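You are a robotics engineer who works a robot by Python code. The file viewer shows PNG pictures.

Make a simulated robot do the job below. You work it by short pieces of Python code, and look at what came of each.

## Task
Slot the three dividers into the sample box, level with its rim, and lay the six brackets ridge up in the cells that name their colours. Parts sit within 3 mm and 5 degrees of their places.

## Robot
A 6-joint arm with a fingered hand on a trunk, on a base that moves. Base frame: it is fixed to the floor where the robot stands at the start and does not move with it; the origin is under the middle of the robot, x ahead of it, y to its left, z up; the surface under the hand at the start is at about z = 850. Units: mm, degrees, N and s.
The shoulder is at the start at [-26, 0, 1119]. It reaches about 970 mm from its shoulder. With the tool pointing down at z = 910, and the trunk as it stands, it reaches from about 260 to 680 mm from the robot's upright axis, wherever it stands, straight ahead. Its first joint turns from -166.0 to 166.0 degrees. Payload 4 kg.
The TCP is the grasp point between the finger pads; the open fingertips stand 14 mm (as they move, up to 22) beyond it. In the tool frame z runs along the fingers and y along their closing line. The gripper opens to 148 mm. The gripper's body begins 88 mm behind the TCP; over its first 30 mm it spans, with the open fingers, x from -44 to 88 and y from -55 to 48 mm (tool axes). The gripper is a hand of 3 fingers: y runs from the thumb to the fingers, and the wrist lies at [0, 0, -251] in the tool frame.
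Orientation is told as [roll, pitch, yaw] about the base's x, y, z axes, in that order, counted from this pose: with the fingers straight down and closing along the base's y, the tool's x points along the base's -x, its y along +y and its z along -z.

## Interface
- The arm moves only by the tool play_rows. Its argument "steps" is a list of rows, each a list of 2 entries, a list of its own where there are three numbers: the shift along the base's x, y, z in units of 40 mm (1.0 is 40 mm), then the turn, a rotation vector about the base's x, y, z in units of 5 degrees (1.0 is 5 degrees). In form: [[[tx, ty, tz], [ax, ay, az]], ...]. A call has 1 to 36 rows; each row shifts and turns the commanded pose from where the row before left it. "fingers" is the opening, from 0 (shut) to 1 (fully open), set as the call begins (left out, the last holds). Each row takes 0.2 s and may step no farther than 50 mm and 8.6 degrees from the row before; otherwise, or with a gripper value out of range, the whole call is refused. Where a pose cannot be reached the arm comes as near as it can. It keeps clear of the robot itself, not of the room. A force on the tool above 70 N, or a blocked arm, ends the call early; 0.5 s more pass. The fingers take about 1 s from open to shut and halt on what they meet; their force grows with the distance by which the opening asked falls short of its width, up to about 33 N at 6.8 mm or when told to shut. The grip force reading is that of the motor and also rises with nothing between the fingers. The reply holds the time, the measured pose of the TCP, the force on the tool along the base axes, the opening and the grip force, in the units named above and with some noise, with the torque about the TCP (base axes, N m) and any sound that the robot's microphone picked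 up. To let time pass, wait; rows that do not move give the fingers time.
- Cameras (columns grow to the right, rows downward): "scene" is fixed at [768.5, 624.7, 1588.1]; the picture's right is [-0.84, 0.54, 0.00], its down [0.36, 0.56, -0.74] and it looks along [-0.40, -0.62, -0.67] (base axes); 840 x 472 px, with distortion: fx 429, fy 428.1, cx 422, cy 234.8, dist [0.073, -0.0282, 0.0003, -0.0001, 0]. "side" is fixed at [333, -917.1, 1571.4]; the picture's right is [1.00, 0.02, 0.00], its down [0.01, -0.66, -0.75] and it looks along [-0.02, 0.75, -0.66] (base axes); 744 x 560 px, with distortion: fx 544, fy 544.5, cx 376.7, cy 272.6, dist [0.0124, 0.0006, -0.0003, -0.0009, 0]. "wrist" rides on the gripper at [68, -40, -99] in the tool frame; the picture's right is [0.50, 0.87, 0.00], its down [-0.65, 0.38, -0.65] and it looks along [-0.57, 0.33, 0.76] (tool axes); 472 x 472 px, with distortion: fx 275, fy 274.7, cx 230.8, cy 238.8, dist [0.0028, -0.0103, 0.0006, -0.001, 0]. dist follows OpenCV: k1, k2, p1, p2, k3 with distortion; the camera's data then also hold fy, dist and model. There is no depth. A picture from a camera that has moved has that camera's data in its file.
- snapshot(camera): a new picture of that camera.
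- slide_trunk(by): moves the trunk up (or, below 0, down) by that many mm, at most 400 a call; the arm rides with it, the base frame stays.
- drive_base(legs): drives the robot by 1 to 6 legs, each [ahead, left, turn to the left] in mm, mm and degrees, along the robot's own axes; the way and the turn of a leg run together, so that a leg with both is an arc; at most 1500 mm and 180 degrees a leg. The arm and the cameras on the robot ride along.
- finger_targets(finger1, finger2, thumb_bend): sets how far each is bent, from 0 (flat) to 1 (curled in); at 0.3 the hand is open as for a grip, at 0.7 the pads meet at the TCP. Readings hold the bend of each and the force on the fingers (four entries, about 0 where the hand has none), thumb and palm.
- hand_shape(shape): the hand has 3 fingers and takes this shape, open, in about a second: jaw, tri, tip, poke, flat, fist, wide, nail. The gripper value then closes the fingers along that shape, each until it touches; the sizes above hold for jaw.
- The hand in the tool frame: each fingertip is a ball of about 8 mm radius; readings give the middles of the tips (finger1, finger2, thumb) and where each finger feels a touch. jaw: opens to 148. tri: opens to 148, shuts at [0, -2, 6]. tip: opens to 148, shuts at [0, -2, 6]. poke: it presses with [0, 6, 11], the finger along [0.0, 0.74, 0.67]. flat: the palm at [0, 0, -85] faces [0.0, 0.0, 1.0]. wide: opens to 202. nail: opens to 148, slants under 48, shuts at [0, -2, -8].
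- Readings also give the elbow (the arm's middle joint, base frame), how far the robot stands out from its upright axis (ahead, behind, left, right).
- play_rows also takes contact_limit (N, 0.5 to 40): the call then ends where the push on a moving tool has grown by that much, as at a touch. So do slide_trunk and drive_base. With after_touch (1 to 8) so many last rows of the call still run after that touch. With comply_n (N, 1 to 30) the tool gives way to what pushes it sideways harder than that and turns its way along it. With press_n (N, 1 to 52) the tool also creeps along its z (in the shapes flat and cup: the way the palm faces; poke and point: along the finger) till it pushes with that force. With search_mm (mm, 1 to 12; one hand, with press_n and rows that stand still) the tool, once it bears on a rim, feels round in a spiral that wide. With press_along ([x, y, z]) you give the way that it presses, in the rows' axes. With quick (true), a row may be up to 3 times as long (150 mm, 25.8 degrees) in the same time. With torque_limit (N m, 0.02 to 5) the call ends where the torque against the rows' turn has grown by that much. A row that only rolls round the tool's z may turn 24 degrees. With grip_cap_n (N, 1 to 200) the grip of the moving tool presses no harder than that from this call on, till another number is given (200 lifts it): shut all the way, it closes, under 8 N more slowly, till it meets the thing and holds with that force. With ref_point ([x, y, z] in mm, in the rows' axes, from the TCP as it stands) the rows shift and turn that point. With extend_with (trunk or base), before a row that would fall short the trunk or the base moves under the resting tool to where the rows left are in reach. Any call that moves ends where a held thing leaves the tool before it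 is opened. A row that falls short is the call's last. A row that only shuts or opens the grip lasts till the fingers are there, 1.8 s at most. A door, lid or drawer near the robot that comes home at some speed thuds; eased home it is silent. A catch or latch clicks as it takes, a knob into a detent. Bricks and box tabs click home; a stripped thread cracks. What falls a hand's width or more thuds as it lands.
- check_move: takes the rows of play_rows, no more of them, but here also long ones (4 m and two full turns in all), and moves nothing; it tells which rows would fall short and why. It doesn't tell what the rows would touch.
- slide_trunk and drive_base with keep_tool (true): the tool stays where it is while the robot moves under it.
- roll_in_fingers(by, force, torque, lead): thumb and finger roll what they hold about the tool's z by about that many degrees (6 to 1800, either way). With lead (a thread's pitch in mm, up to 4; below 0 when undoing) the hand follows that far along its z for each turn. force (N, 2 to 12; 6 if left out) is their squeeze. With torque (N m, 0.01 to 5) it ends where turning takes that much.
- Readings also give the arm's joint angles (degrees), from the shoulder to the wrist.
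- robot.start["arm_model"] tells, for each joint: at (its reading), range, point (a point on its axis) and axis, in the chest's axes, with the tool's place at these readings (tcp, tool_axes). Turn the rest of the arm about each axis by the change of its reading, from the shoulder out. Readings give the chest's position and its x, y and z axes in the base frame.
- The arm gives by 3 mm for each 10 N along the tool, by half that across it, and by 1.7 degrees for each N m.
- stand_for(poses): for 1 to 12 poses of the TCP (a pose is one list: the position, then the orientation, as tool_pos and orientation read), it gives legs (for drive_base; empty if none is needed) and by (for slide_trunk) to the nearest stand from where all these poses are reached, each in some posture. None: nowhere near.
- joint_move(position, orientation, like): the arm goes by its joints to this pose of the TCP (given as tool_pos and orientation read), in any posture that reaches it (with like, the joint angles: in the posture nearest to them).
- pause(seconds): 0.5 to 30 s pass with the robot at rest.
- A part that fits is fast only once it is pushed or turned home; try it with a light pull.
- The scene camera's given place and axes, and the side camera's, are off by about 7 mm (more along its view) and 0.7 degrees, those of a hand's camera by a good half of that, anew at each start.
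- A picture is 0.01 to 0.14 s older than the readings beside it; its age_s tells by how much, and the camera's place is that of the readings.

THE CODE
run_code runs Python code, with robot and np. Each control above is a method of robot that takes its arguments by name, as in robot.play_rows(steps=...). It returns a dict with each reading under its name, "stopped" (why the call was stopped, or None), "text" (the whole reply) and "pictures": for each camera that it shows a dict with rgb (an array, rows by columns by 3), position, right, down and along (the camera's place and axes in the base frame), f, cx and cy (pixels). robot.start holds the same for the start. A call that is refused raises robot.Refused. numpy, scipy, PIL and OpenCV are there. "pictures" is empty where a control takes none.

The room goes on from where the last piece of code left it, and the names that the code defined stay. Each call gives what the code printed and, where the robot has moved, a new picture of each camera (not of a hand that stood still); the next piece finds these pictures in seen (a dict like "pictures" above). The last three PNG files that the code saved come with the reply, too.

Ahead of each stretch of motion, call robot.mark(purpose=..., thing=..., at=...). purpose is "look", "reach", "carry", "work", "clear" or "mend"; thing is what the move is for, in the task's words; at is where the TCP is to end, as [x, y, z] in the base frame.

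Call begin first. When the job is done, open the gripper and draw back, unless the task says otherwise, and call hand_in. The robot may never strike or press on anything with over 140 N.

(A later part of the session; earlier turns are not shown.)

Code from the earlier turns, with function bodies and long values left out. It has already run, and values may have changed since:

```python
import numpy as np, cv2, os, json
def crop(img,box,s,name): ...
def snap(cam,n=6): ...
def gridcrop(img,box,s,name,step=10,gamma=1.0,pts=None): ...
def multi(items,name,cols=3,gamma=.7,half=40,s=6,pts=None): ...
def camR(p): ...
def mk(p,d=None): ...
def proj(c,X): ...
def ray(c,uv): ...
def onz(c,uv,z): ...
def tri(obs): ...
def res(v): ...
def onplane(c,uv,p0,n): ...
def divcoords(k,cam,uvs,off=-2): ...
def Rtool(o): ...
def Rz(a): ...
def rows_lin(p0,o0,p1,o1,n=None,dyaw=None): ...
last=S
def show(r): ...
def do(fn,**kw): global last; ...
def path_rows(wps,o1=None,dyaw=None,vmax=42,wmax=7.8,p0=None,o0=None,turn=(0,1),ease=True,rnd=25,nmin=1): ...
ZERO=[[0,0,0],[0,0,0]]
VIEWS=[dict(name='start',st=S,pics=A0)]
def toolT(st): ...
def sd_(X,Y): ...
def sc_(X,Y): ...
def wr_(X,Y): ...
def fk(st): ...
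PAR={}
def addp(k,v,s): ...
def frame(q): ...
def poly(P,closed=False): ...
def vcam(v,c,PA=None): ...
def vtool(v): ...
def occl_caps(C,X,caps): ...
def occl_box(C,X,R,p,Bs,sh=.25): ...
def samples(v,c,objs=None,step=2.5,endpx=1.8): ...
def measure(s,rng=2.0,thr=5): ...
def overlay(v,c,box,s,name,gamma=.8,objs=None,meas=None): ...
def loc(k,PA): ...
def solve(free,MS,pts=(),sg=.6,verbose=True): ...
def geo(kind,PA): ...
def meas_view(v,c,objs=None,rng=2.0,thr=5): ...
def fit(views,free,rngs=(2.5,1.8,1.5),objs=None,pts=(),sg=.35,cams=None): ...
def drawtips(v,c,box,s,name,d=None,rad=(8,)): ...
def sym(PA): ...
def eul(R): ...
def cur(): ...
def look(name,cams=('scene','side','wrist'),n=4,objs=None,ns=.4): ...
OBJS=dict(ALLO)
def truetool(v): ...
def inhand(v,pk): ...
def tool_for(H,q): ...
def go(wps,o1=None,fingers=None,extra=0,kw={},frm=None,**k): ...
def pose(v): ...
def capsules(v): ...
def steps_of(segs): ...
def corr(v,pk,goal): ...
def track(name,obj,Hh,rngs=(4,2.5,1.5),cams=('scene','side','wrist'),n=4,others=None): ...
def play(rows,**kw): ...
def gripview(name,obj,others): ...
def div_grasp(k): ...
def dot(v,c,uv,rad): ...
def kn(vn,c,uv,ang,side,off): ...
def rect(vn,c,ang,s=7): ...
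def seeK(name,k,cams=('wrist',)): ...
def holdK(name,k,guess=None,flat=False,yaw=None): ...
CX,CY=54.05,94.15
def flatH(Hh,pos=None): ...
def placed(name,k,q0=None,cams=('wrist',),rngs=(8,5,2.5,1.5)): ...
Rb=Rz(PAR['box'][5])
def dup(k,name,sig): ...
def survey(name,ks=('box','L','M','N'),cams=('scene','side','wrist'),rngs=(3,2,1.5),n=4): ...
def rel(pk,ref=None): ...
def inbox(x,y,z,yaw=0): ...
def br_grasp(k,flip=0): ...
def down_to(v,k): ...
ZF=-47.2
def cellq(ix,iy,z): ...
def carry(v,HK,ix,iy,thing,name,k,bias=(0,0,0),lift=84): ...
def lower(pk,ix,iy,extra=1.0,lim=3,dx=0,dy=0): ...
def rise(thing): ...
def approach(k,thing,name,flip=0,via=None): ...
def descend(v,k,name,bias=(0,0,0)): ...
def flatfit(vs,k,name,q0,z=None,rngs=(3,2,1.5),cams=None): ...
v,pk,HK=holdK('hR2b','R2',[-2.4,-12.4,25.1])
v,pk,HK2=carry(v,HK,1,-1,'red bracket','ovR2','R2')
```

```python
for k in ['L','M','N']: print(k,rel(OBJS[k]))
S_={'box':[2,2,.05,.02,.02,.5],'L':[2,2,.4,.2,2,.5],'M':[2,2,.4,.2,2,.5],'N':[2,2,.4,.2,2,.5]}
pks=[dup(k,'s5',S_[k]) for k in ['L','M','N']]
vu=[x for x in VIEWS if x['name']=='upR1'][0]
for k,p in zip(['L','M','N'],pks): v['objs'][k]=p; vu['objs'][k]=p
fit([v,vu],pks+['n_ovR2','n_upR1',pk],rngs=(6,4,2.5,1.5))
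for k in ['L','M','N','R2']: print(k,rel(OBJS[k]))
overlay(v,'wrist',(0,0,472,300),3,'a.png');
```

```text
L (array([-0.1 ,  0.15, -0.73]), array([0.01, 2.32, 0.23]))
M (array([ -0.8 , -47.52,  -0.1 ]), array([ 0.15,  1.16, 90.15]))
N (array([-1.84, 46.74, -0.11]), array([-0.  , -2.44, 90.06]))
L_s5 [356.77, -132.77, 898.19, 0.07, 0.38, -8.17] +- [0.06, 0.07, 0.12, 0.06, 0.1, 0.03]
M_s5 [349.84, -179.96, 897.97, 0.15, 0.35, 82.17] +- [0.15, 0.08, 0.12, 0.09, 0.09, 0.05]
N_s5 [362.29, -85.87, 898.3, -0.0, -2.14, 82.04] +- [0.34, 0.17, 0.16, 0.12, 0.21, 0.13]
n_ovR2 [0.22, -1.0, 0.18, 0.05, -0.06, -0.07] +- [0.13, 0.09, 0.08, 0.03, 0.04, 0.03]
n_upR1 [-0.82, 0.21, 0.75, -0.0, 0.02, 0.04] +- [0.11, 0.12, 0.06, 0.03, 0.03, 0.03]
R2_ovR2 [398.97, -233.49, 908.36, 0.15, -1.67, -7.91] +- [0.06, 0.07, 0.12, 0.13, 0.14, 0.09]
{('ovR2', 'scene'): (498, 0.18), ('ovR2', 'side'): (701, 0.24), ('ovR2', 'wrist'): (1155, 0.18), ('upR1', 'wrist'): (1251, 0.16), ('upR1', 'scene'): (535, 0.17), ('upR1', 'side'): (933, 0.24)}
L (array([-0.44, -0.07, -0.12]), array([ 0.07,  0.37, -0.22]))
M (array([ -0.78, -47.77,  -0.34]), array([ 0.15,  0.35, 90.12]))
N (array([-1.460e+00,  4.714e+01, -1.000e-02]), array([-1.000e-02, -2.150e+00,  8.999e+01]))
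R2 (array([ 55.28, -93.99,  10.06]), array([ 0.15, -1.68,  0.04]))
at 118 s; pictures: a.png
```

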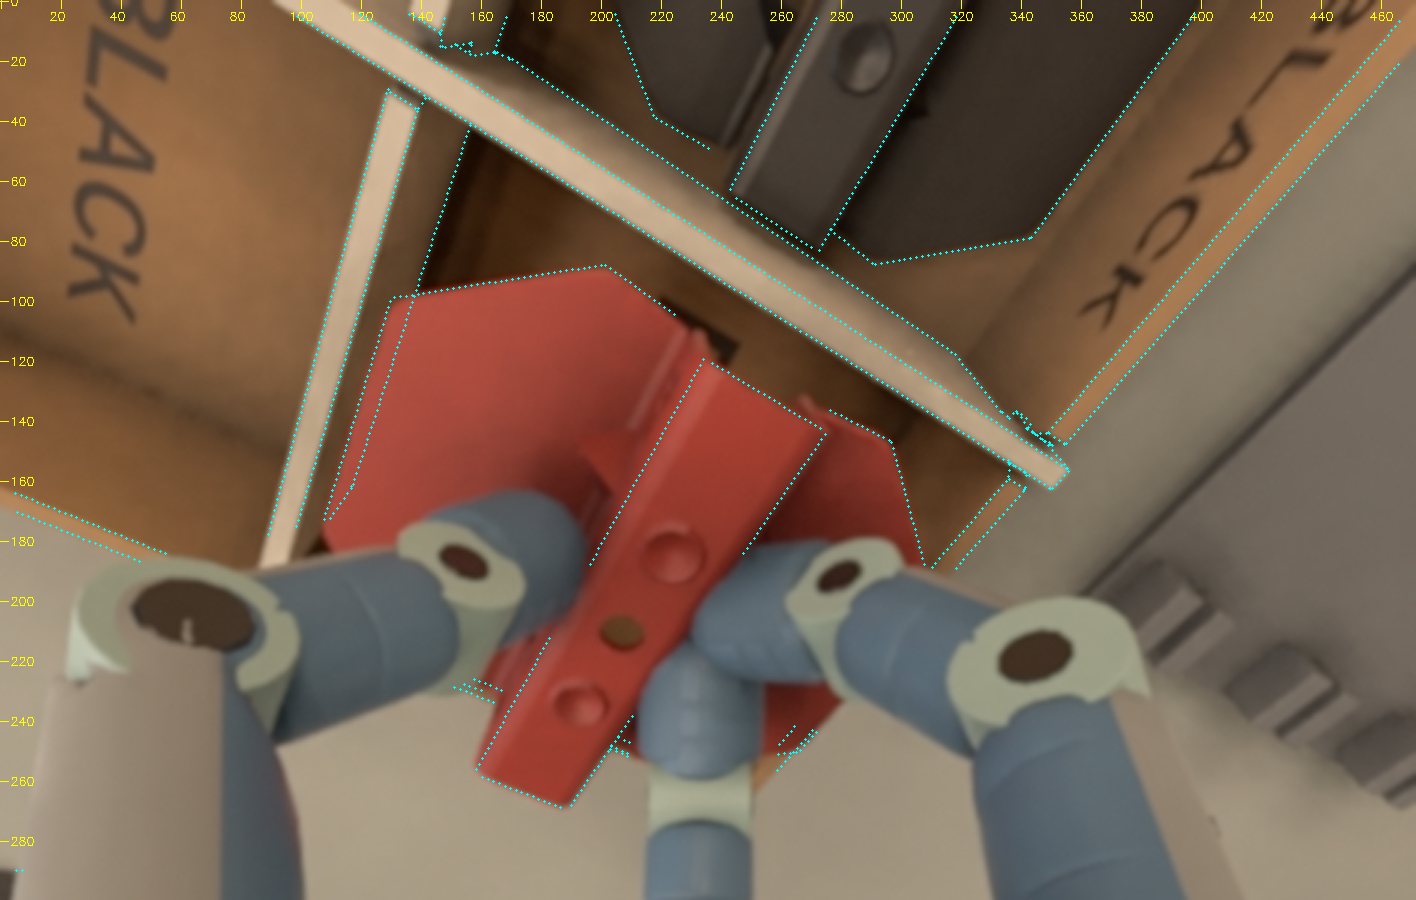

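```python
r=lower(pk,1,-1,dx=1.7,dy=-.5)
v,pk,HK3=track('dnR2','R2',HK2,rngs=(6,4,2.5,1.5),cams=('wrist',),others=['box','L','M','N'])
overlay(v,'wrist',(0,0,472,420),3,'a.png')
```

```text
lower [  0.37  -0.72 -58.26] -0.04
{'stopped': None, 'time_s': 120.8, 'tool_pos': [408.1, -235.2, 875.6], 'orientation': [-0.2, 0.1, -98.5], 'contact_force': [-0.3, -0.1, -0.6], 'ft_torque': [-0.02, 0.06, 0.01], 'grip_width': 23.5, 'finger_force': 12.1, 'bend': [0.7, 0.72, 0.59], 'finger forces': [0.1, 13.0, 0.0, 0.0, 9.3, 0.0], 'fingertips': [[8.7, 5.0, 2.8], [-2.8, 4.3, 3.5], [0.2, -27.3, 5.6]], 'touch': [None, [-1.3, 1.2, 4.1], [-0.8, -21.3, 5.0]], 'joint angles': [28.7, 32.0, 0.0, 105.9, 6.6, 35.5, -25.3], "joints allow a turn about the tool's z of": [190.0, -140.0], 'robot x, y, heading': [-0.8, -1.6, -0.1], 'chest position': [-56.2, 1.0, 1124.3]}
now [ 408.43 -234.42  875.64] [-1.200e-01  7.000e-02 -9.862e+01] rows 13
n_dnR2 [-0.61, 0.44, 1.11, -0.0, -0.08, -0.01] +- [0.08, 0.07, 0.03, 0.04, 0.04, 0.02]
{('dnR2', 'wrist'): (867, 0.12)}
n_dnR2 [-0.57, 0.43, 1.12, 0.0, -0.06, 0.0] +- [0.08, 0.07, 0.03, 0.04, 0.03, 0.02]
R2_dnR2 [397.27, -235.23, 851.54, -1.32, 0.42, -8.02] +- [0.16, 0.16, 0.43, 0.71, 0.34, 0.25]
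{('dnR2', 'wrist'): (1191, 0.15)}
rel (array([ 53.84, -95.95, -46.76]), array([-1.32,  0.41, -0.08]))
in hand [ -1.37 -11.04  23.55] [ 1.92 -1.44  0.11]
at 121 s; pictures: scene, wrist, side, a.png
```

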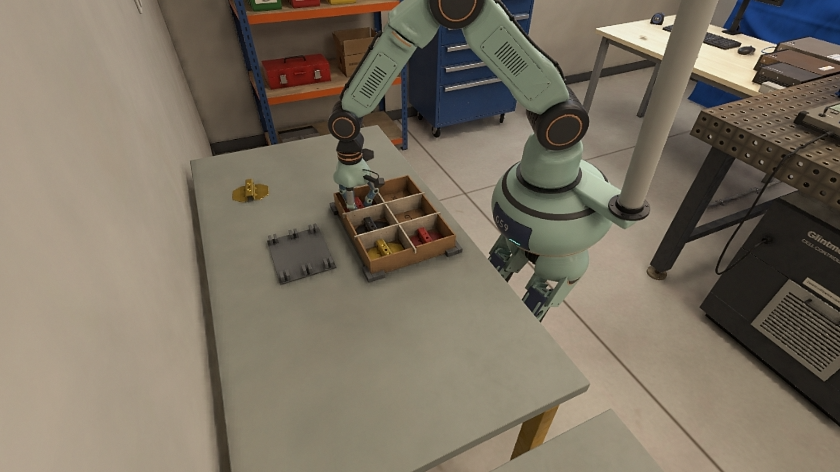

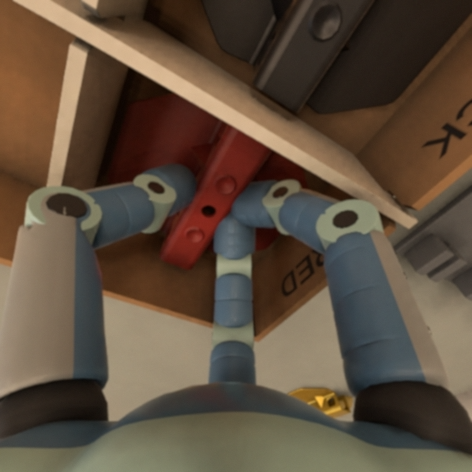

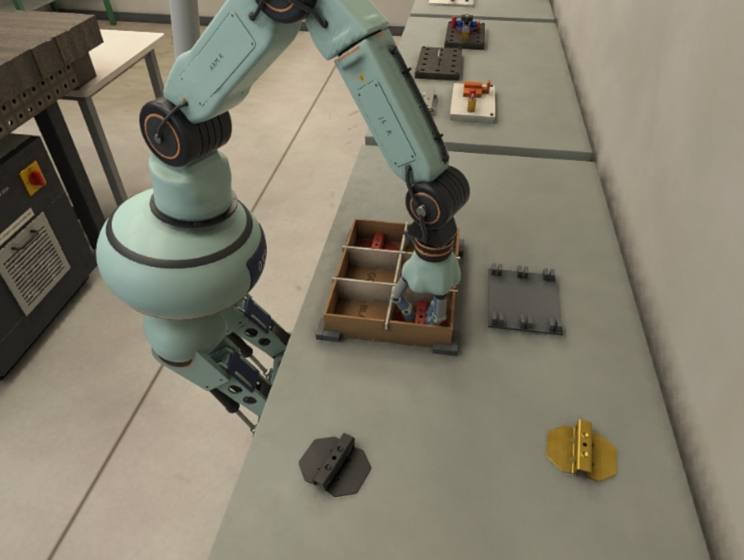

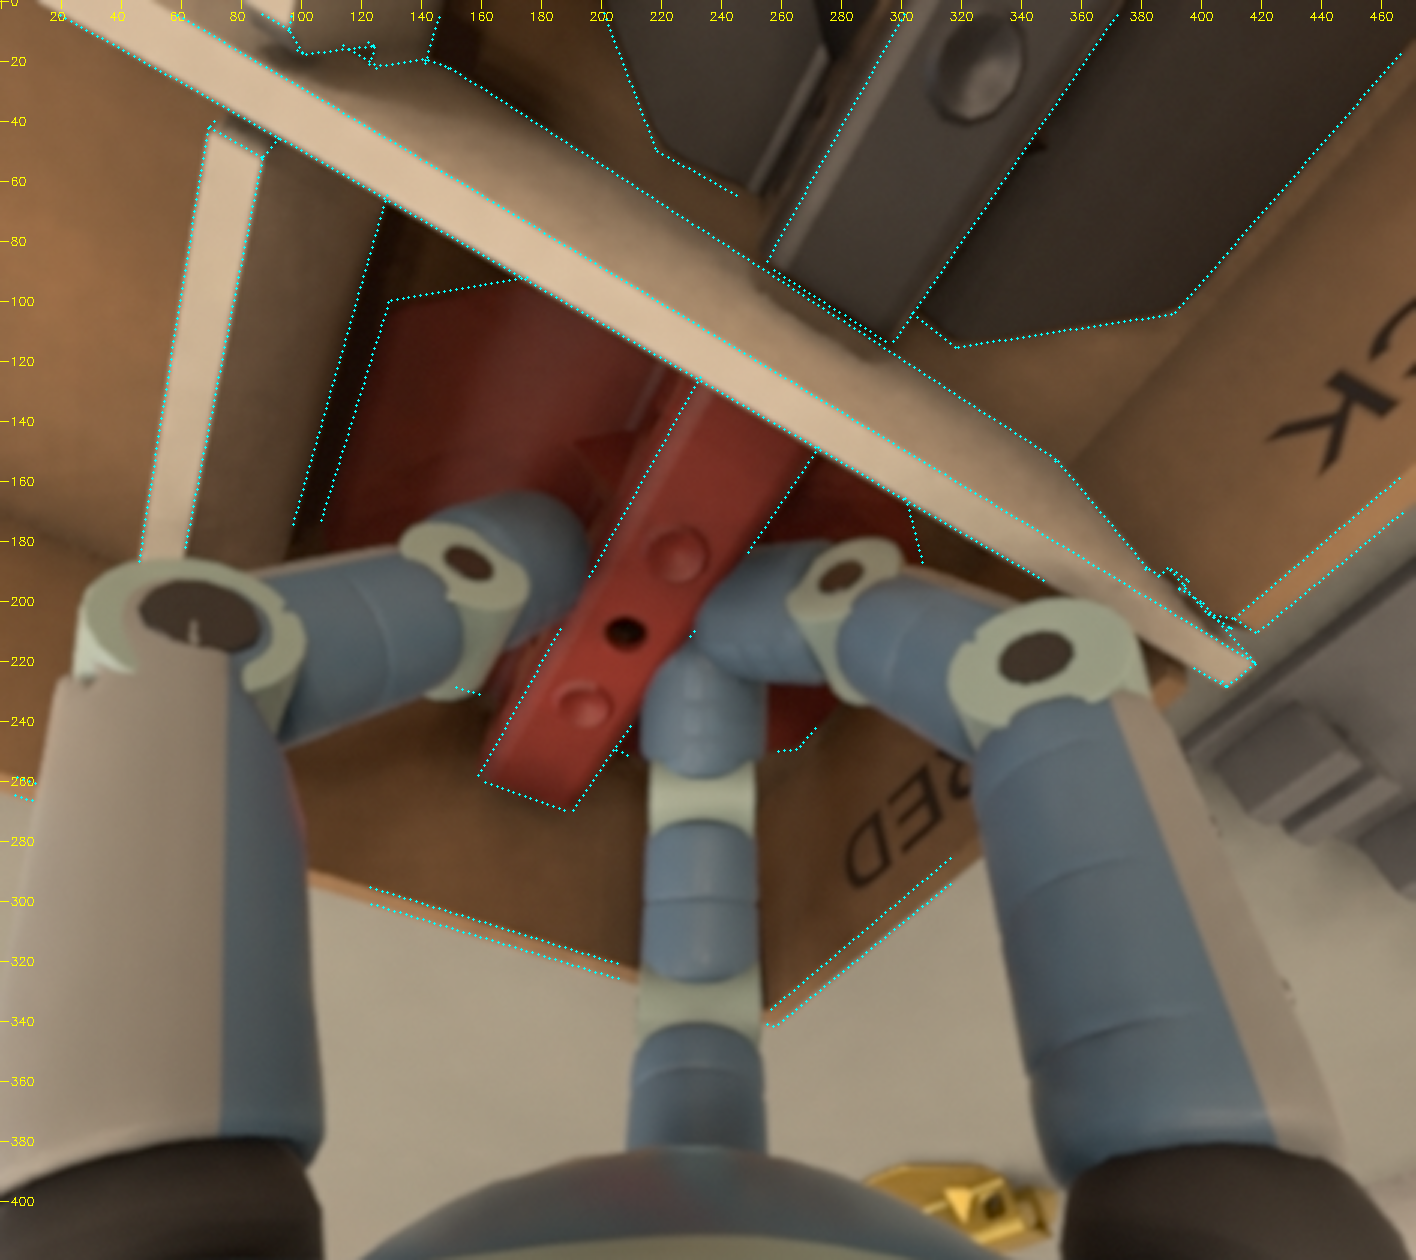

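```python
r=play(steps_of([(Rb@np.array([1.3,1.1,-0.2]),[0,0,0.2],1)])+[ZERO])
v,pk,HK3=track('dnR2b','R2',HK3,rngs=(4,2.5,1.5),cams=('wrist',),others=['box','L','M','N'])
```

```text
{'stopped': None, 'time_s': 121.3, 'tool_pos': [410.4, -234.7, 874.9], 'orientation': [-0.2, 0.2, -98.6], 'contact_force': [-1.1, 0.2, 3.2], 'ft_torque': [-0.01, 0.04, 0.0], 'grip_width': 23.5, 'finger_force': 12.2, 'bend': [0.7, 0.72, 0.59], 'finger forces': [0.0, 12.9, 0.0, 0.0, 10.4, 0.0], 'fingertips': [[8.7, 5.0, 2.8], [-2.8, 4.3, 3.5], [0.2, -27.3, 5.6]], 'touch': [None, [-1.4, 1.6, 4.0], [-0.3, -21.3, 5.2]], 'joint angles': [28.6, 32.2, 0.0, 105.6, 6.5, 35.6, -25.1], "joints allow a turn about the tool's z of": [190.0, -140.0], 'robot x, y, heading': [-0.8, -1.6, -0.1], 'chest position': [-56.6, 1.0, 1124.3]}
now [ 409.82 -235.13  874.7 ] [-7.000e-02  4.000e-02 -9.855e+01] rows 2
n_dnR2b [-0.78, -0.01, 0.15, -0.04, 0.0, -0.05] +- [0.08, 0.07, 0.03, 0.04, 0.04, 0.02]
{('dnR2b', 'wrist'): (866, 0.11)}
n_dnR2b [-0.74, -0.02, 0.16, -0.03, 0.03, -0.05] +- [0.08, 0.07, 0.03, 0.03, 0.03, 0.02]
R2_dnR2b [397.94, -235.58, 850.35, -2.15, 0.37, -8.36] +- [0.13, 0.19, 0.4, 0.63, 0.4, 0.26]
{('dnR2b', 'wrist'): (1202, 0.15)}
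rel (array([ 54.56, -96.2 , -47.95]), array([-2.14,  0.36, -0.41]))
in hand [ -1.82 -10.98  24.19] [-0.05 -0.81  0.31]
at 121 s; pictures: scene, wrist, side
```

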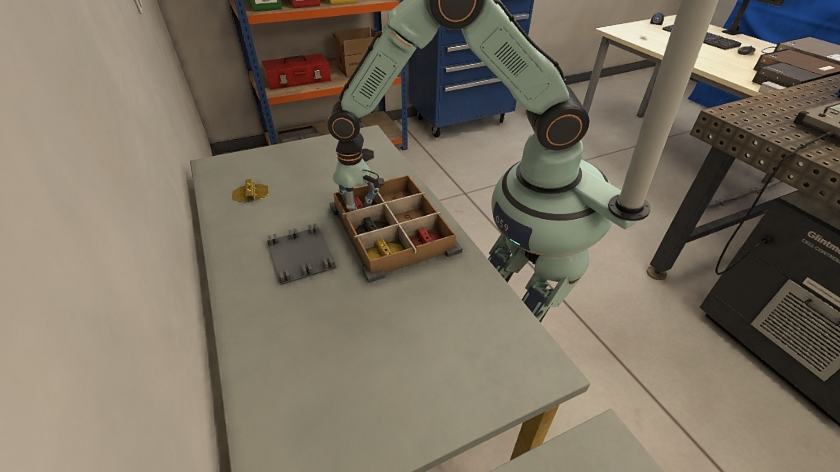

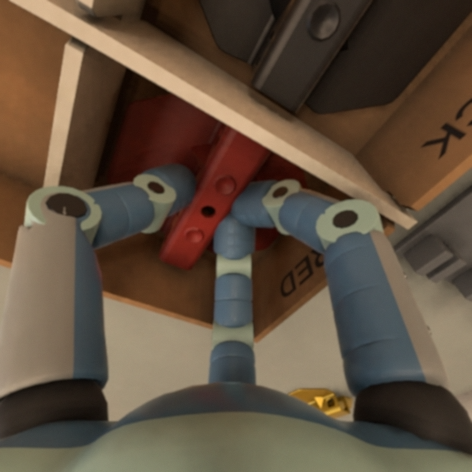

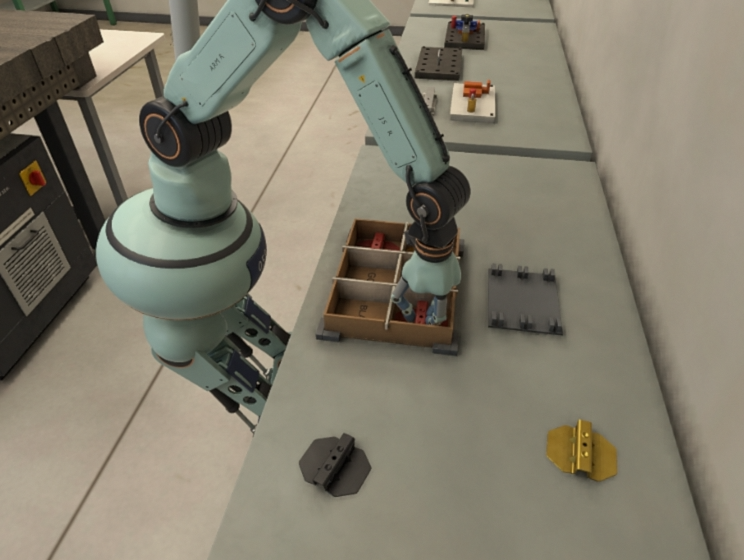

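```python
r=play(steps_of([(Rb@np.array([0.3,1.5,0.8]),[0,0,0.1],1)])+[ZERO])
v,pk,HK3=track('dnR2c','R2',HK2,rngs=(4,2.5,1.5),cams=('wrist',),others=['box','L','M','N'])
```

```text
{'stopped': None, 'time_s': 121.8, 'tool_pos': [412.0, -233.3, 874.2], 'orientation': [-0.1, 0.1, -98.6], 'contact_force': [-0.7, -0.3, 1.1], 'ft_torque': [0.0, 0.04, 0.03], 'grip_width': 23.5, 'finger_force': 12.1, 'bend': [0.7, 0.72, 0.59], 'finger forces': [0.1, 13.0, 0.0, 0.1, 9.9, 0.0], 'fingertips': [[8.7, 5.0, 2.8], [-2.8, 4.3, 3.5], [0.2, -27.3, 5.6]], 'touch': [None, [-0.8, 1.8, 3.6], [0.0, -21.2, 5.2]], 'joint angles': [28.4, 32.1, 0.0, 105.6, 6.4, 35.6, -24.8], "joints allow a turn about the tool's z of": [190.0, -140.0], 'robot x, y, heading': [-0.8, -1.6, -0.1], 'chest position': [-56.3, 1.0, 1124.2]}
now [ 410.7  -233.3   874.64] [ -0.19   0.11 -98.57] rows 2
n_dnR2c [-0.76, 0.31, 0.2, 0.02, -0.02, -0.04] +- [0.08, 0.07, 0.03, 0.04, 0.04, 0.02]
{('dnR2c', 'wrist'): (859, 0.14)}
n_dnR2c [-0.73, 0.29, 0.2, 0.03, -0.01, -0.03] +- [0.08, 0.07, 0.03, 0.03, 0.04, 0.02]
R2_dnR2c [399.19, -233.89, 850.94, -1.3, -0.18, -7.89] +- [0.14, 0.27, 0.41, 0.69, 0.45, 0.29]
{('dnR2c', 'wrist'): (1208, 0.17)}
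rel (array([ 55.56, -94.36, -47.36]), array([-1.3 , -0.19,  0.06]))
in hand [ -1.64 -10.82  23.8 ] [ 1.24 -1.43 -0.02]
at 122 s; pictures: scene, wrist, side
```

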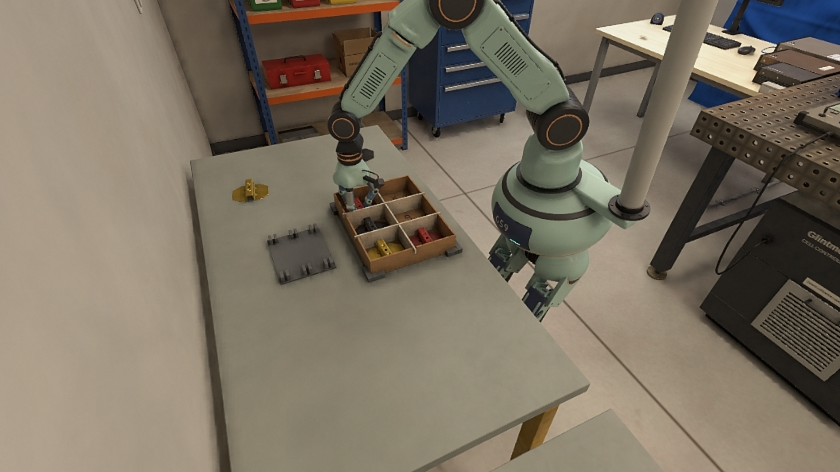

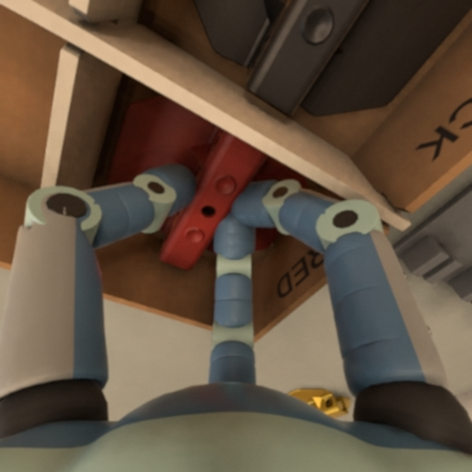

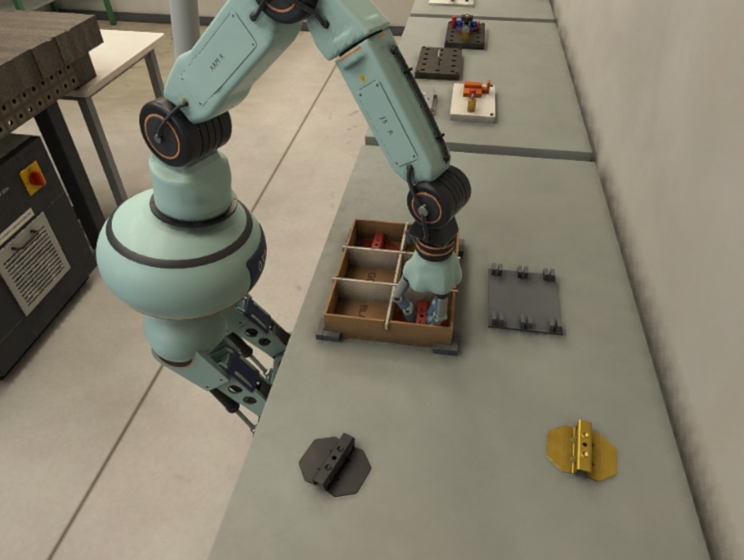

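```python
robot.mark(purpose='clear',thing='red bracket',at=(np.array(last['tool_pos'])+[0,0,50]).tolist())
r=do(robot.finger_targets,finger1=.674,finger2=.672,thumb_bend=.573)
v,pk=placed('relR2','R2',inbox(CX,-CY,ZF,0),rngs=(6,4,2.5,1.5))
flatfit([v],'R2','f1',PAR[pk],ZF)
overlay(v,'wrist',(0,0,472,420),3,'a.png')
```

```text
{'stopped': None, 'time_s': 123.0, 'tool_pos': [410.8, -233.9, 873.1], 'orientation': [-0.1, 0.2, -98.6], 'contact_force': [0.3, 0.8, 0.5], 'mean force': [0.06, -0.16, 0.31], 'ft_torque': [0.02, -0.01, 0.02], 'grip_width': 23.9, 'finger_force': 0.3, 'bend': [0.67, 0.67, 0.58], 'finger forces': [0.2, 0.0, 0.0, 0.1, 0.0, 0.0], 'fingertips': [[10.4, 7.5, 5.2], [-11.0, 7.2, 5.5], [0.3, -31.0, 6.3]], 'joint angles': [28.4, 32.1, 0.0, 105.8, 6.6, 35.4, -24.9], 'robot x, y, heading': [-0.8, -1.6, -0.1], 'chest position': [-56.3, 1.0, 1124.2]}
n_relR2 [-0.25, -0.45, -0.09, 0.08, 0.1, 0.01] +- [0.12, 0.09, 0.05, 0.05, 0.05, 0.05]
{('relR2', 'wrist'): (432, 0.13)}
R2_relR2 [398.81, -233.17, 850.62, 0.42, -0.26, -7.98] +- [0.13, 0.42, 0.43, 0.64, 0.46, 0.27]
{('relR2', 'wrist'): (136, 0.16)}
in box (array([ 55.09, -93.7 , -47.68]), array([ 0.42, -0.27, -0.03])) in hand [ -3.37 -11.01  23.57]
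R2_f1 [398.73, -232.44, 851.11, 0.0, -0.0, -8.03] +- [0.08, 0.18, 0.02, 0.02, 0.02, 0.23]
{('relR2', 'wrist'): (137, 0.22)}
in box (array([ 54.91, -92.99, -47.2 ]), array([ 0.  , -0.01, -0.09]))
at 123 s; pictures: scene, wrist, side, a.png
```

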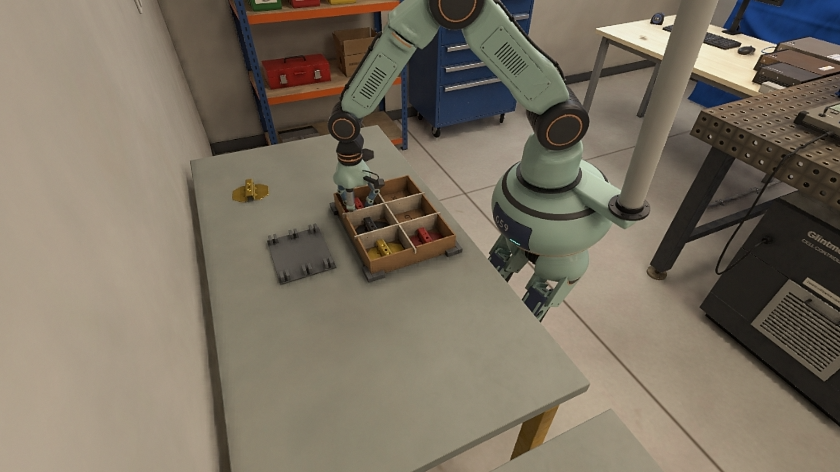

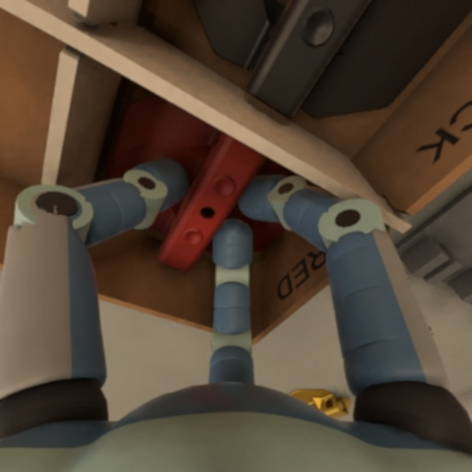

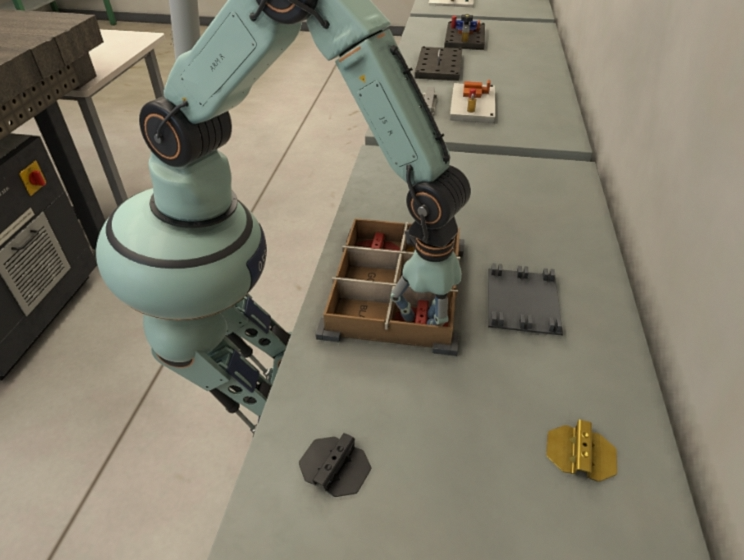

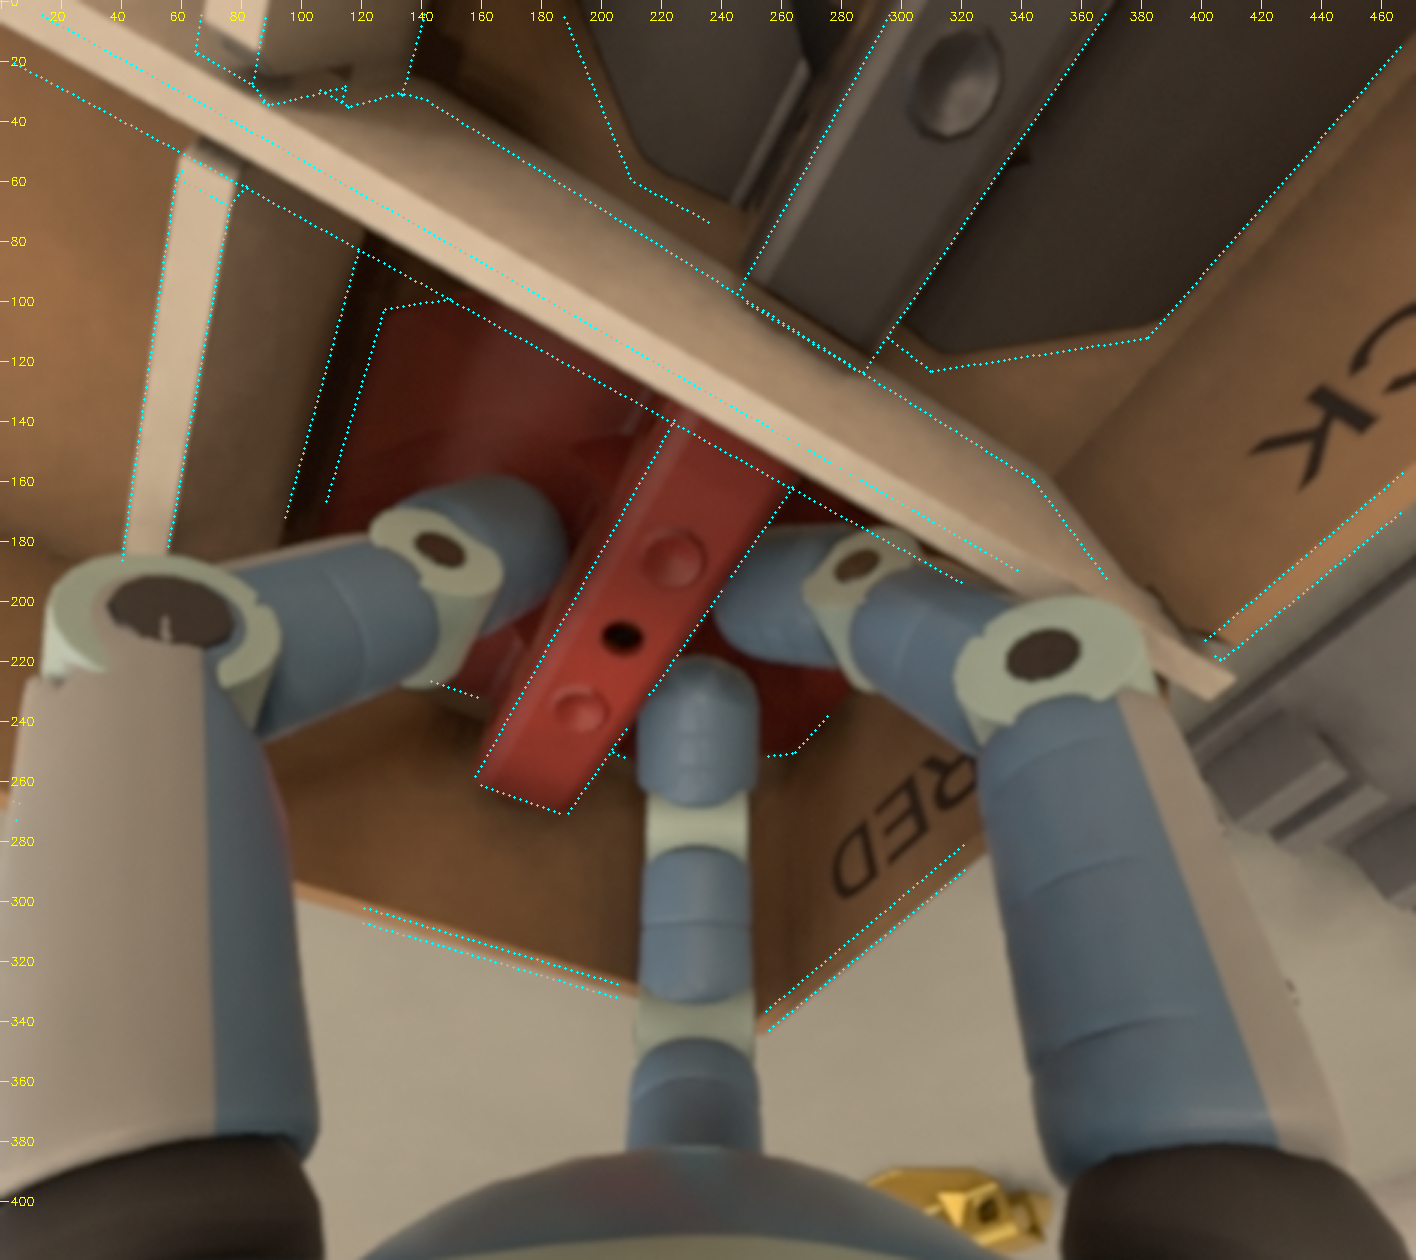

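```python
b0=PAR[OBJS['box']].copy()
v,pks=survey('s6')
print('box moved',(PAR[OBJS['box']]-b0).round(2))
fit([v],['n_s6'],rngs=(8,5,3,1.5),objs=['box','K2','L'],cams=['wrist'])
fit([v],[OBJS['M']],rngs=(10,6,3,1.5),objs=['M'])
pk=dup('R2','s6',[3,3,.02,.02,.02,2]); v['objs']['R2']=pk
fit([v],pks+['n_s6',pk],rngs=(4,2.5,1.5))
print('box moved',(PAR[OBJS['box']]-b0).round(2))
for k in ['L','M','N','R2','K2']: print(k,rel(OBJS[k]))
overlay(v,'wrist',(0,0,472,420),3,'a.png');
```

```text
box_s6 [356.97, -132.41, 898.3, -0.0, 0.01, -7.93] +- [0.11, 0.21, 0.05, 0.02, 0.02, 0.06]
L_s6 [356.67, -132.6, 898.06, 0.04, 0.68, -8.07] +- [0.28, 1.43, 0.37, 0.19, 0.41, 0.1]
M_s6 [350.28, -179.3, 897.86, 0.27, -0.01, 82.68] +- [0.49, 0.43, 0.26, 0.17, 0.88, 0.28]
N_s6 [361.98, -85.6, 898.17, 0.01, -1.54, 82.11] +- [0.43, 0.46, 0.28, 0.17, 0.84, 0.27]
{('s6', 'scene'): (351, 0.16), ('s6', 'side'): (401, 0.25)}
box moved [-0.25  0.34 -0.01 -0.    0.    0.02]
n_s6 [-1.4, 0.89, 1.26, -0.06, 0.02, 0.02] +- [0.1, 0.08, 0.03, 0.04, 0.04, 0.03]
{('s6', 'wrist'): (622, 0.21)}
M_s6 [350.11, -179.92, 897.8, 0.21, 0.35, 82.18] +- [0.32, 0.08, 0.18, 0.13, 0.08, 0.05]
{('s6', 'scene'): (67, 0.18), ('s6', 'side'): (82, 0.38), ('s6', 'wrist'): (426, 0.09)}
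box_s6 [356.89, -132.41, 898.3, -0.0, 0.01, -7.97] +- [0.08, 0.1, 0.05, 0.02, 0.02, 0.05]
L_s6 [356.97, -132.44, 898.38, -0.04, 0.54, -8.06] +- [0.13, 0.1, 0.3, 0.16, 0.12, 0.08]
M_s6 [350.16, -179.84, 897.71, 0.23, 0.45, 82.11] +- [0.32, 0.11, 0.18, 0.13, 0.09, 0.07]
N_s6 [362.01, -85.56, 898.16, 0.0, -1.45, 82.11] +- [0.46, 0.47, 0.28, 0.17, 0.85, 0.27]
n_s6 [-1.29, 0.67, 1.4, 0.03, 0.07, -0.02] +- [0.11, 0.12, 0.08, 0.05, 0.05, 0.04]
R2_s6 [398.48, -233.03, 851.11, -0.0, -0.0, -8.03] +- [0.09, 0.13, 0.02, 0.02, 0.02, 0.21]
{('s6', 'scene'): (465, 0.19), ('s6', 'side'): (640, 0.24), ('s6', 'wrist'): (1193, 0.12)}
box moved [-0.32  0.35 -0.01 -0.    0.   -0.02]
L (array([ 0.08, -0.02,  0.08]), array([-0.03,  0.53, -0.1 ]))
M (array([ -0.1 , -47.91,  -0.59]), array([ 0.22,  0.45, 90.07]))
N (array([-1.42, 47.11, -0.14]), array([-1.000e-02, -1.460e+00,  9.008e+01]))
R2 (array([ 55.14, -93.88, -47.19]), array([ 0.  , -0.01, -0.06]))
K2 (array([ 53.9 ,  -1.23, -46.9 ]), array([0.71, 1.07, 0.5 ]))
at 123 s; pictures: a.png
```

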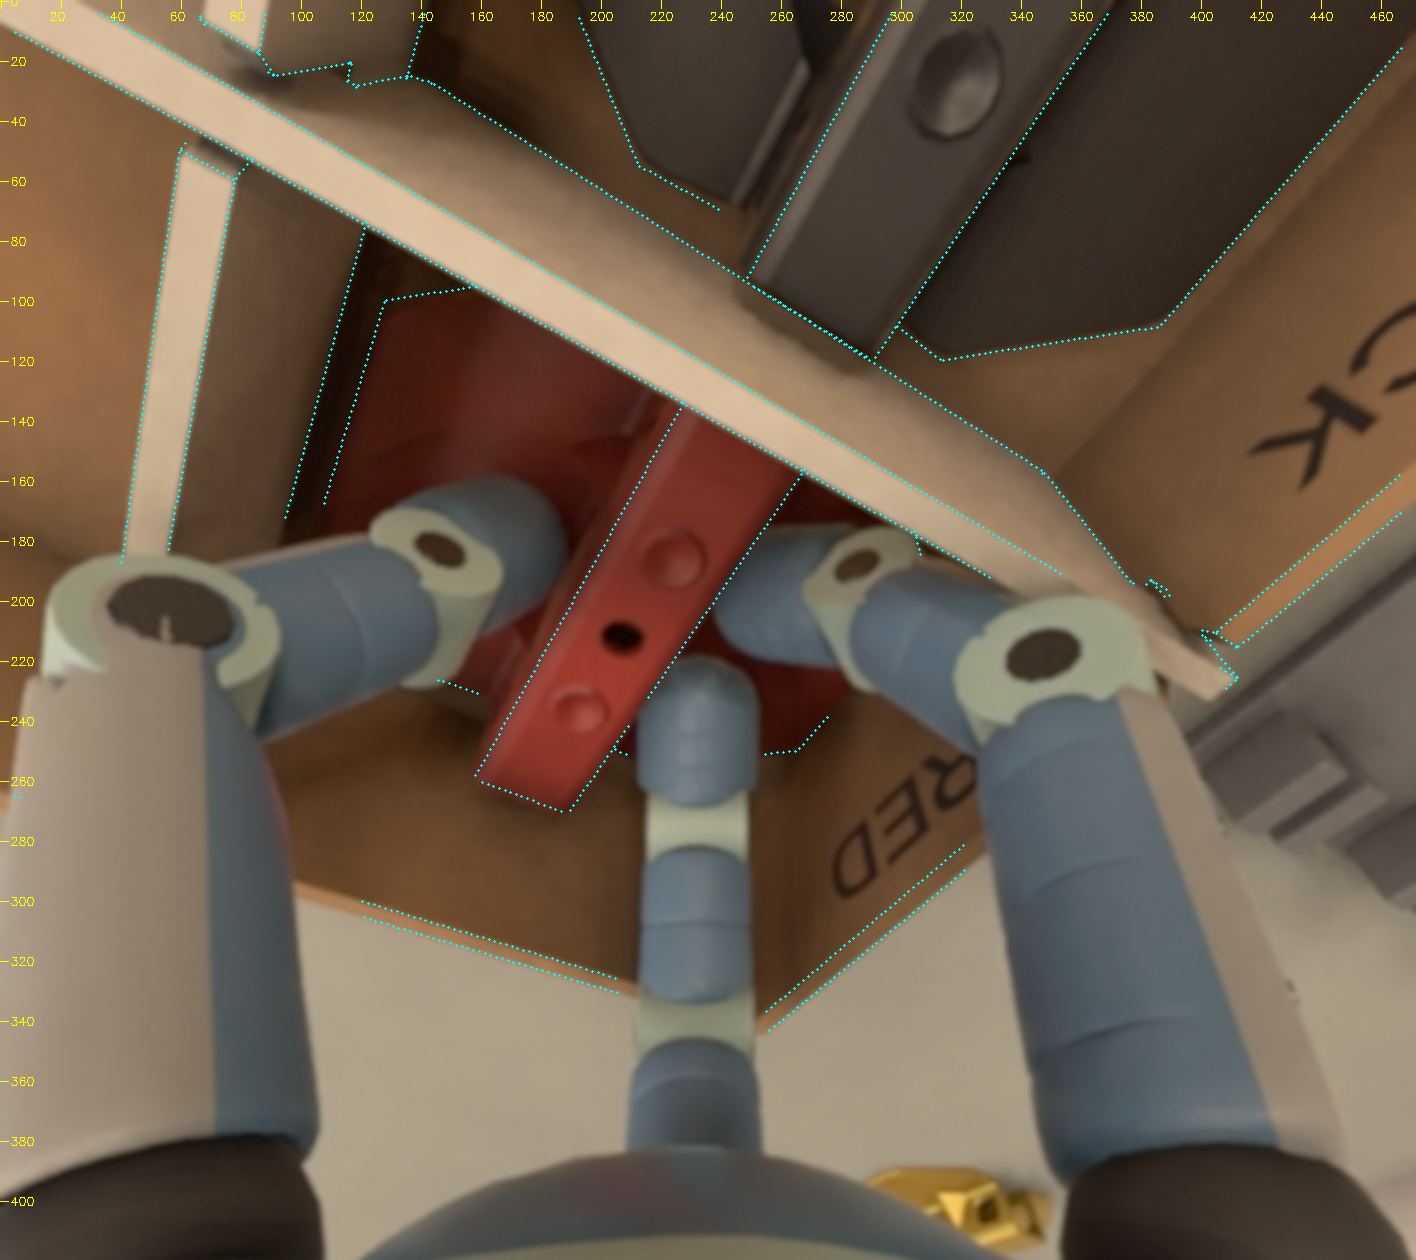

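```python
r=rise('red bracket')
v,pk=placed('upR2','R2',cams=('wrist','scene','side'),rngs=(4,2.5,1.5))
flatfit([v],'R2','f2',PAR[pk],ZF,cams=['wrist'])
overlay(v,'wrist',(0,0,472,420),3,'a.png')
```

```text
{'stopped': None, 'time_s': 124.1, 'tool_pos': [409.1, -232.5, 921.9], 'orientation': [0.1, 0.0, -98.5], 'contact_force': [-0.8, 0.6, -0.3], 'ft_torque': [-0.03, -0.05, -0.01], 'grip_width': 25.1, 'finger_force': 0.1, 'bend': [0.67, 0.67, 0.57], 'finger forces': [0.0, 0.1, 0.0, 0.0, 0.0, 0.0], 'fingertips': [[11.6, 6.4, 6.4], [-12.3, 7.4, 5.6], [0.4, -32.2, 6.4]], 'joint angles': [28.8, 26.7, 0.0, 105.6, 5.9, 40.9, -24.4], "joints allow a turn about the tool's z of": [190.0, -140.0], 'robot x, y, heading': [-0.8, -1.6, -0.1], 'chest position': [-56.3, 1.0, 1124.2]}
now [ 408.38 -230.66  922.81] [-4.000e-02  5.000e-02 -9.861e+01] rows 3
n_upR2 [-0.29, 0.49, 2.2, 0.11, 0.03, -0.0] +- [0.11, 0.12, 0.06, 0.05, 0.04, 0.03]
{('upR2', 'wrist'): (794, 0.09)}
R2_upR2 [398.48, -233.23, 851.86, 0.16, 0.02, -7.99] +- [0.15, 0.17, 0.26, 0.54, 0.45, 0.23]
{('upR2', 'wrist'): (147, 0.2), ('upR2', 'scene'): (16, 0.18), ('upR2', 'side'): (33, 0.33)}
in box (array([ 55.17, -94.08, -46.43]), array([ 0.16,  0.01, -0.02])) in hand [ -2.05 -10.08  69.75]
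R2_f2 [398.65, -233.79, 851.1, 0.0, 0.0, -7.99] +- [0.08, 0.12, 0.02, 0.02, 0.02, 0.22]
{('upR2', 'wrist'): (158, 0.25)}
in box (array([ 55.42, -94.62, -47.2 ]), array([ 0.  , -0.01, -0.02]))
at 124 s; pictures: scene, wrist, side, a.png
```

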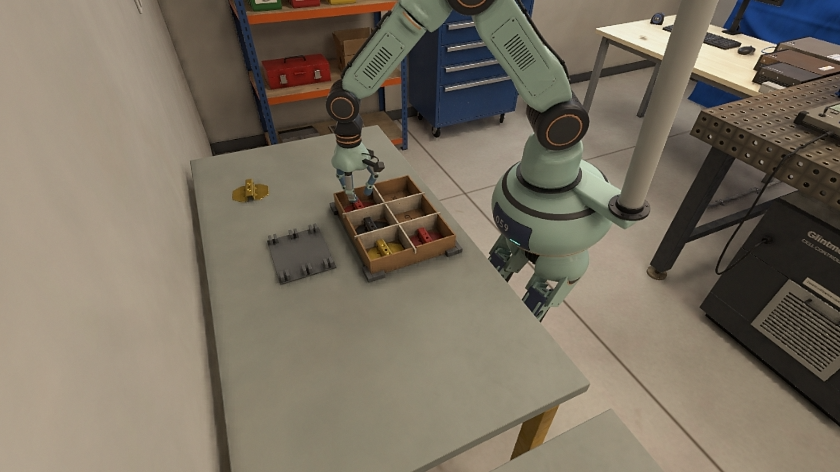

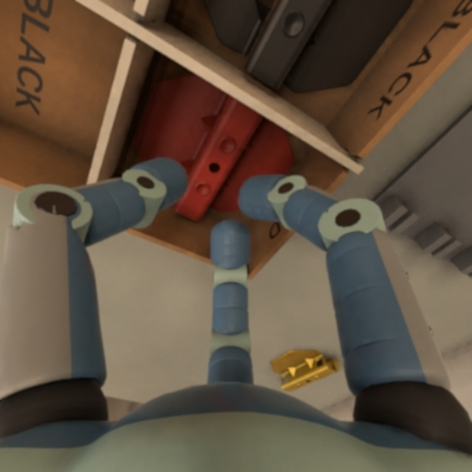

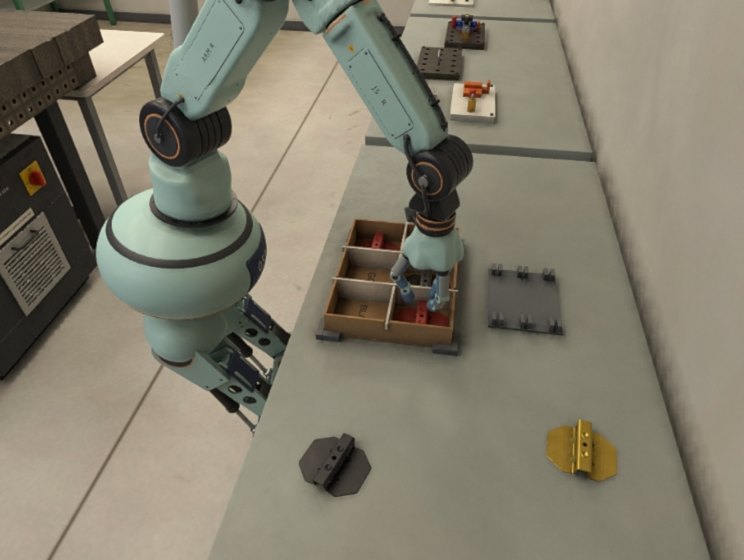

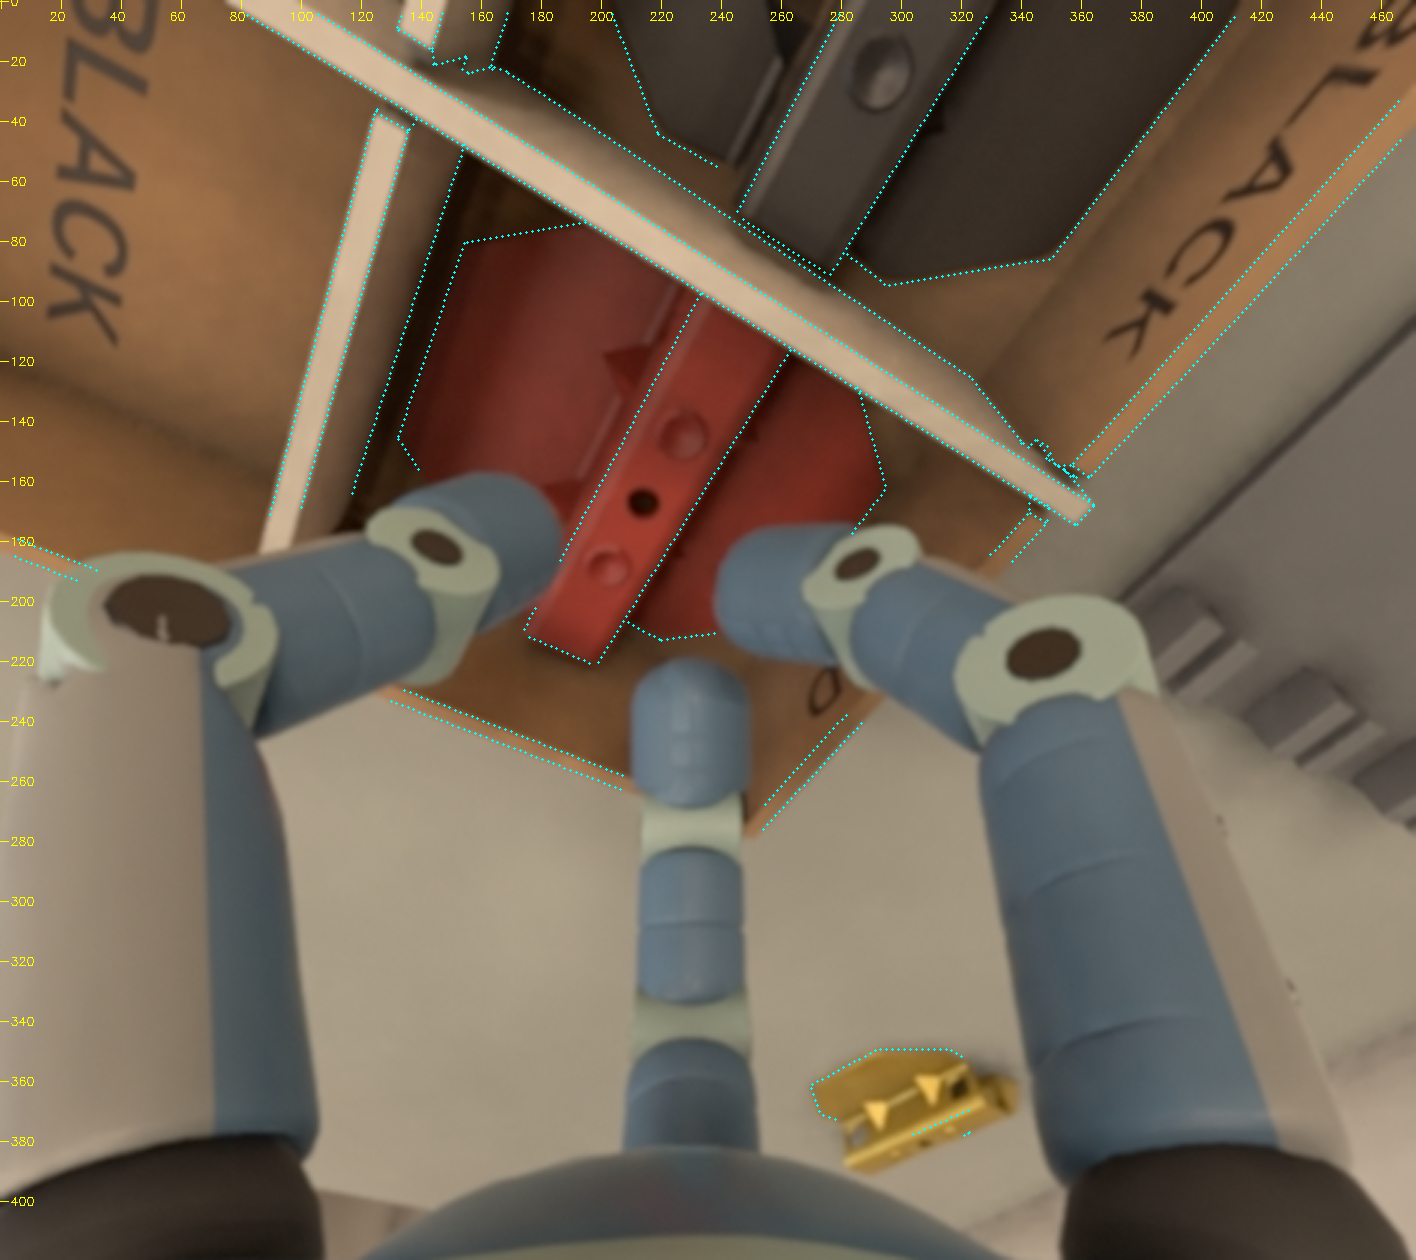

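```python
def approach(k,thing,name,flip=0,up=26,fr=.15):
    p0,o0=cur(); p0=(p0+np.array(last['tool_pos']))/2
    tgt,psi=br_grasp(k,flip); print(tgt.round(1),round(psi,1))
    robot.mark(purpose='reach',thing=thing,at=tgt.tolist())
    wps=[p0+(tgt-p0)*[fr,fr,0]+[0,0,up],tgt+[0,0,56]-(tgt-p0)*[.12,.12,0],tgt+[0,0,21]]
    rows=path_rows(wps,[0,0,psi],p0=p0,o0=o0,vmax=38,turn=(0,.85),rnd=40)
    c=robot.check_move(steps=rows+steps_of([([0,0,-20],[0,0,0],1)]))['text']; assert c.startswith('every'),c
    r=play(rows,fingers=.35)
    v=seeK(name,k); overlay(v,'wrist',(0,0,472,420),3,'a.png'); return v
v=approach('K1','black bracket','apK1')
```

```text
[ 275.3 -513.5  872.3] -117.4
{'stopped': None, 'time_s': 126.7, 'tool_pos': [279.5, -514.4, 895.0], 'orientation': [-0.2, 0.1, -117.4], 'contact_force': [0.4, -0.2, 0.2], 'ft_torque': [-0.01, 0.01, 0.03], 'grip_width': 51.4, 'finger_force': 0.1, 'bend': [0.56, 0.56, 0.56], 'finger forces': [0.0, 0.0, 0.0, 0.1, 0.0, 0.1], 'fingertips': [[29.3, 16.8, 5.7], [-28.6, 17.4, 5.0], [0.5, -34.2, 5.2]], 'joint angles': [59.8, 45.1, 0.0, 80.3, 8.7, 51.1, -37.6], "joints allow a turn about the tool's z of": [210.0, -130.0], 'robot x, y, heading': [-0.8, -1.6, -0.1], 'chest position': [-56.3, 0.9, 1124.3]}
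now [ 280.13 -514.13  894.79] [-1.3000e-01  1.0000e-01 -1.1756e+02] rows 11
n_apK1 [-0.92, -0.48, 0.51, 0.02, 0.02, 0.01] +- [0.2, 0.2, 0.1, 0.06, 0.06, 0.06]
{('apK1', 'wrist'): (253, 0.24)}
bracket in tool [ -1.3  -16.06  47.37] [[0.002, 1.0, 0.001], [1.0, -0.002, -0.002], [-0.002, 0.001, -1.0]]
at 127 s; pictures: scene, wrist, side, a.png
```

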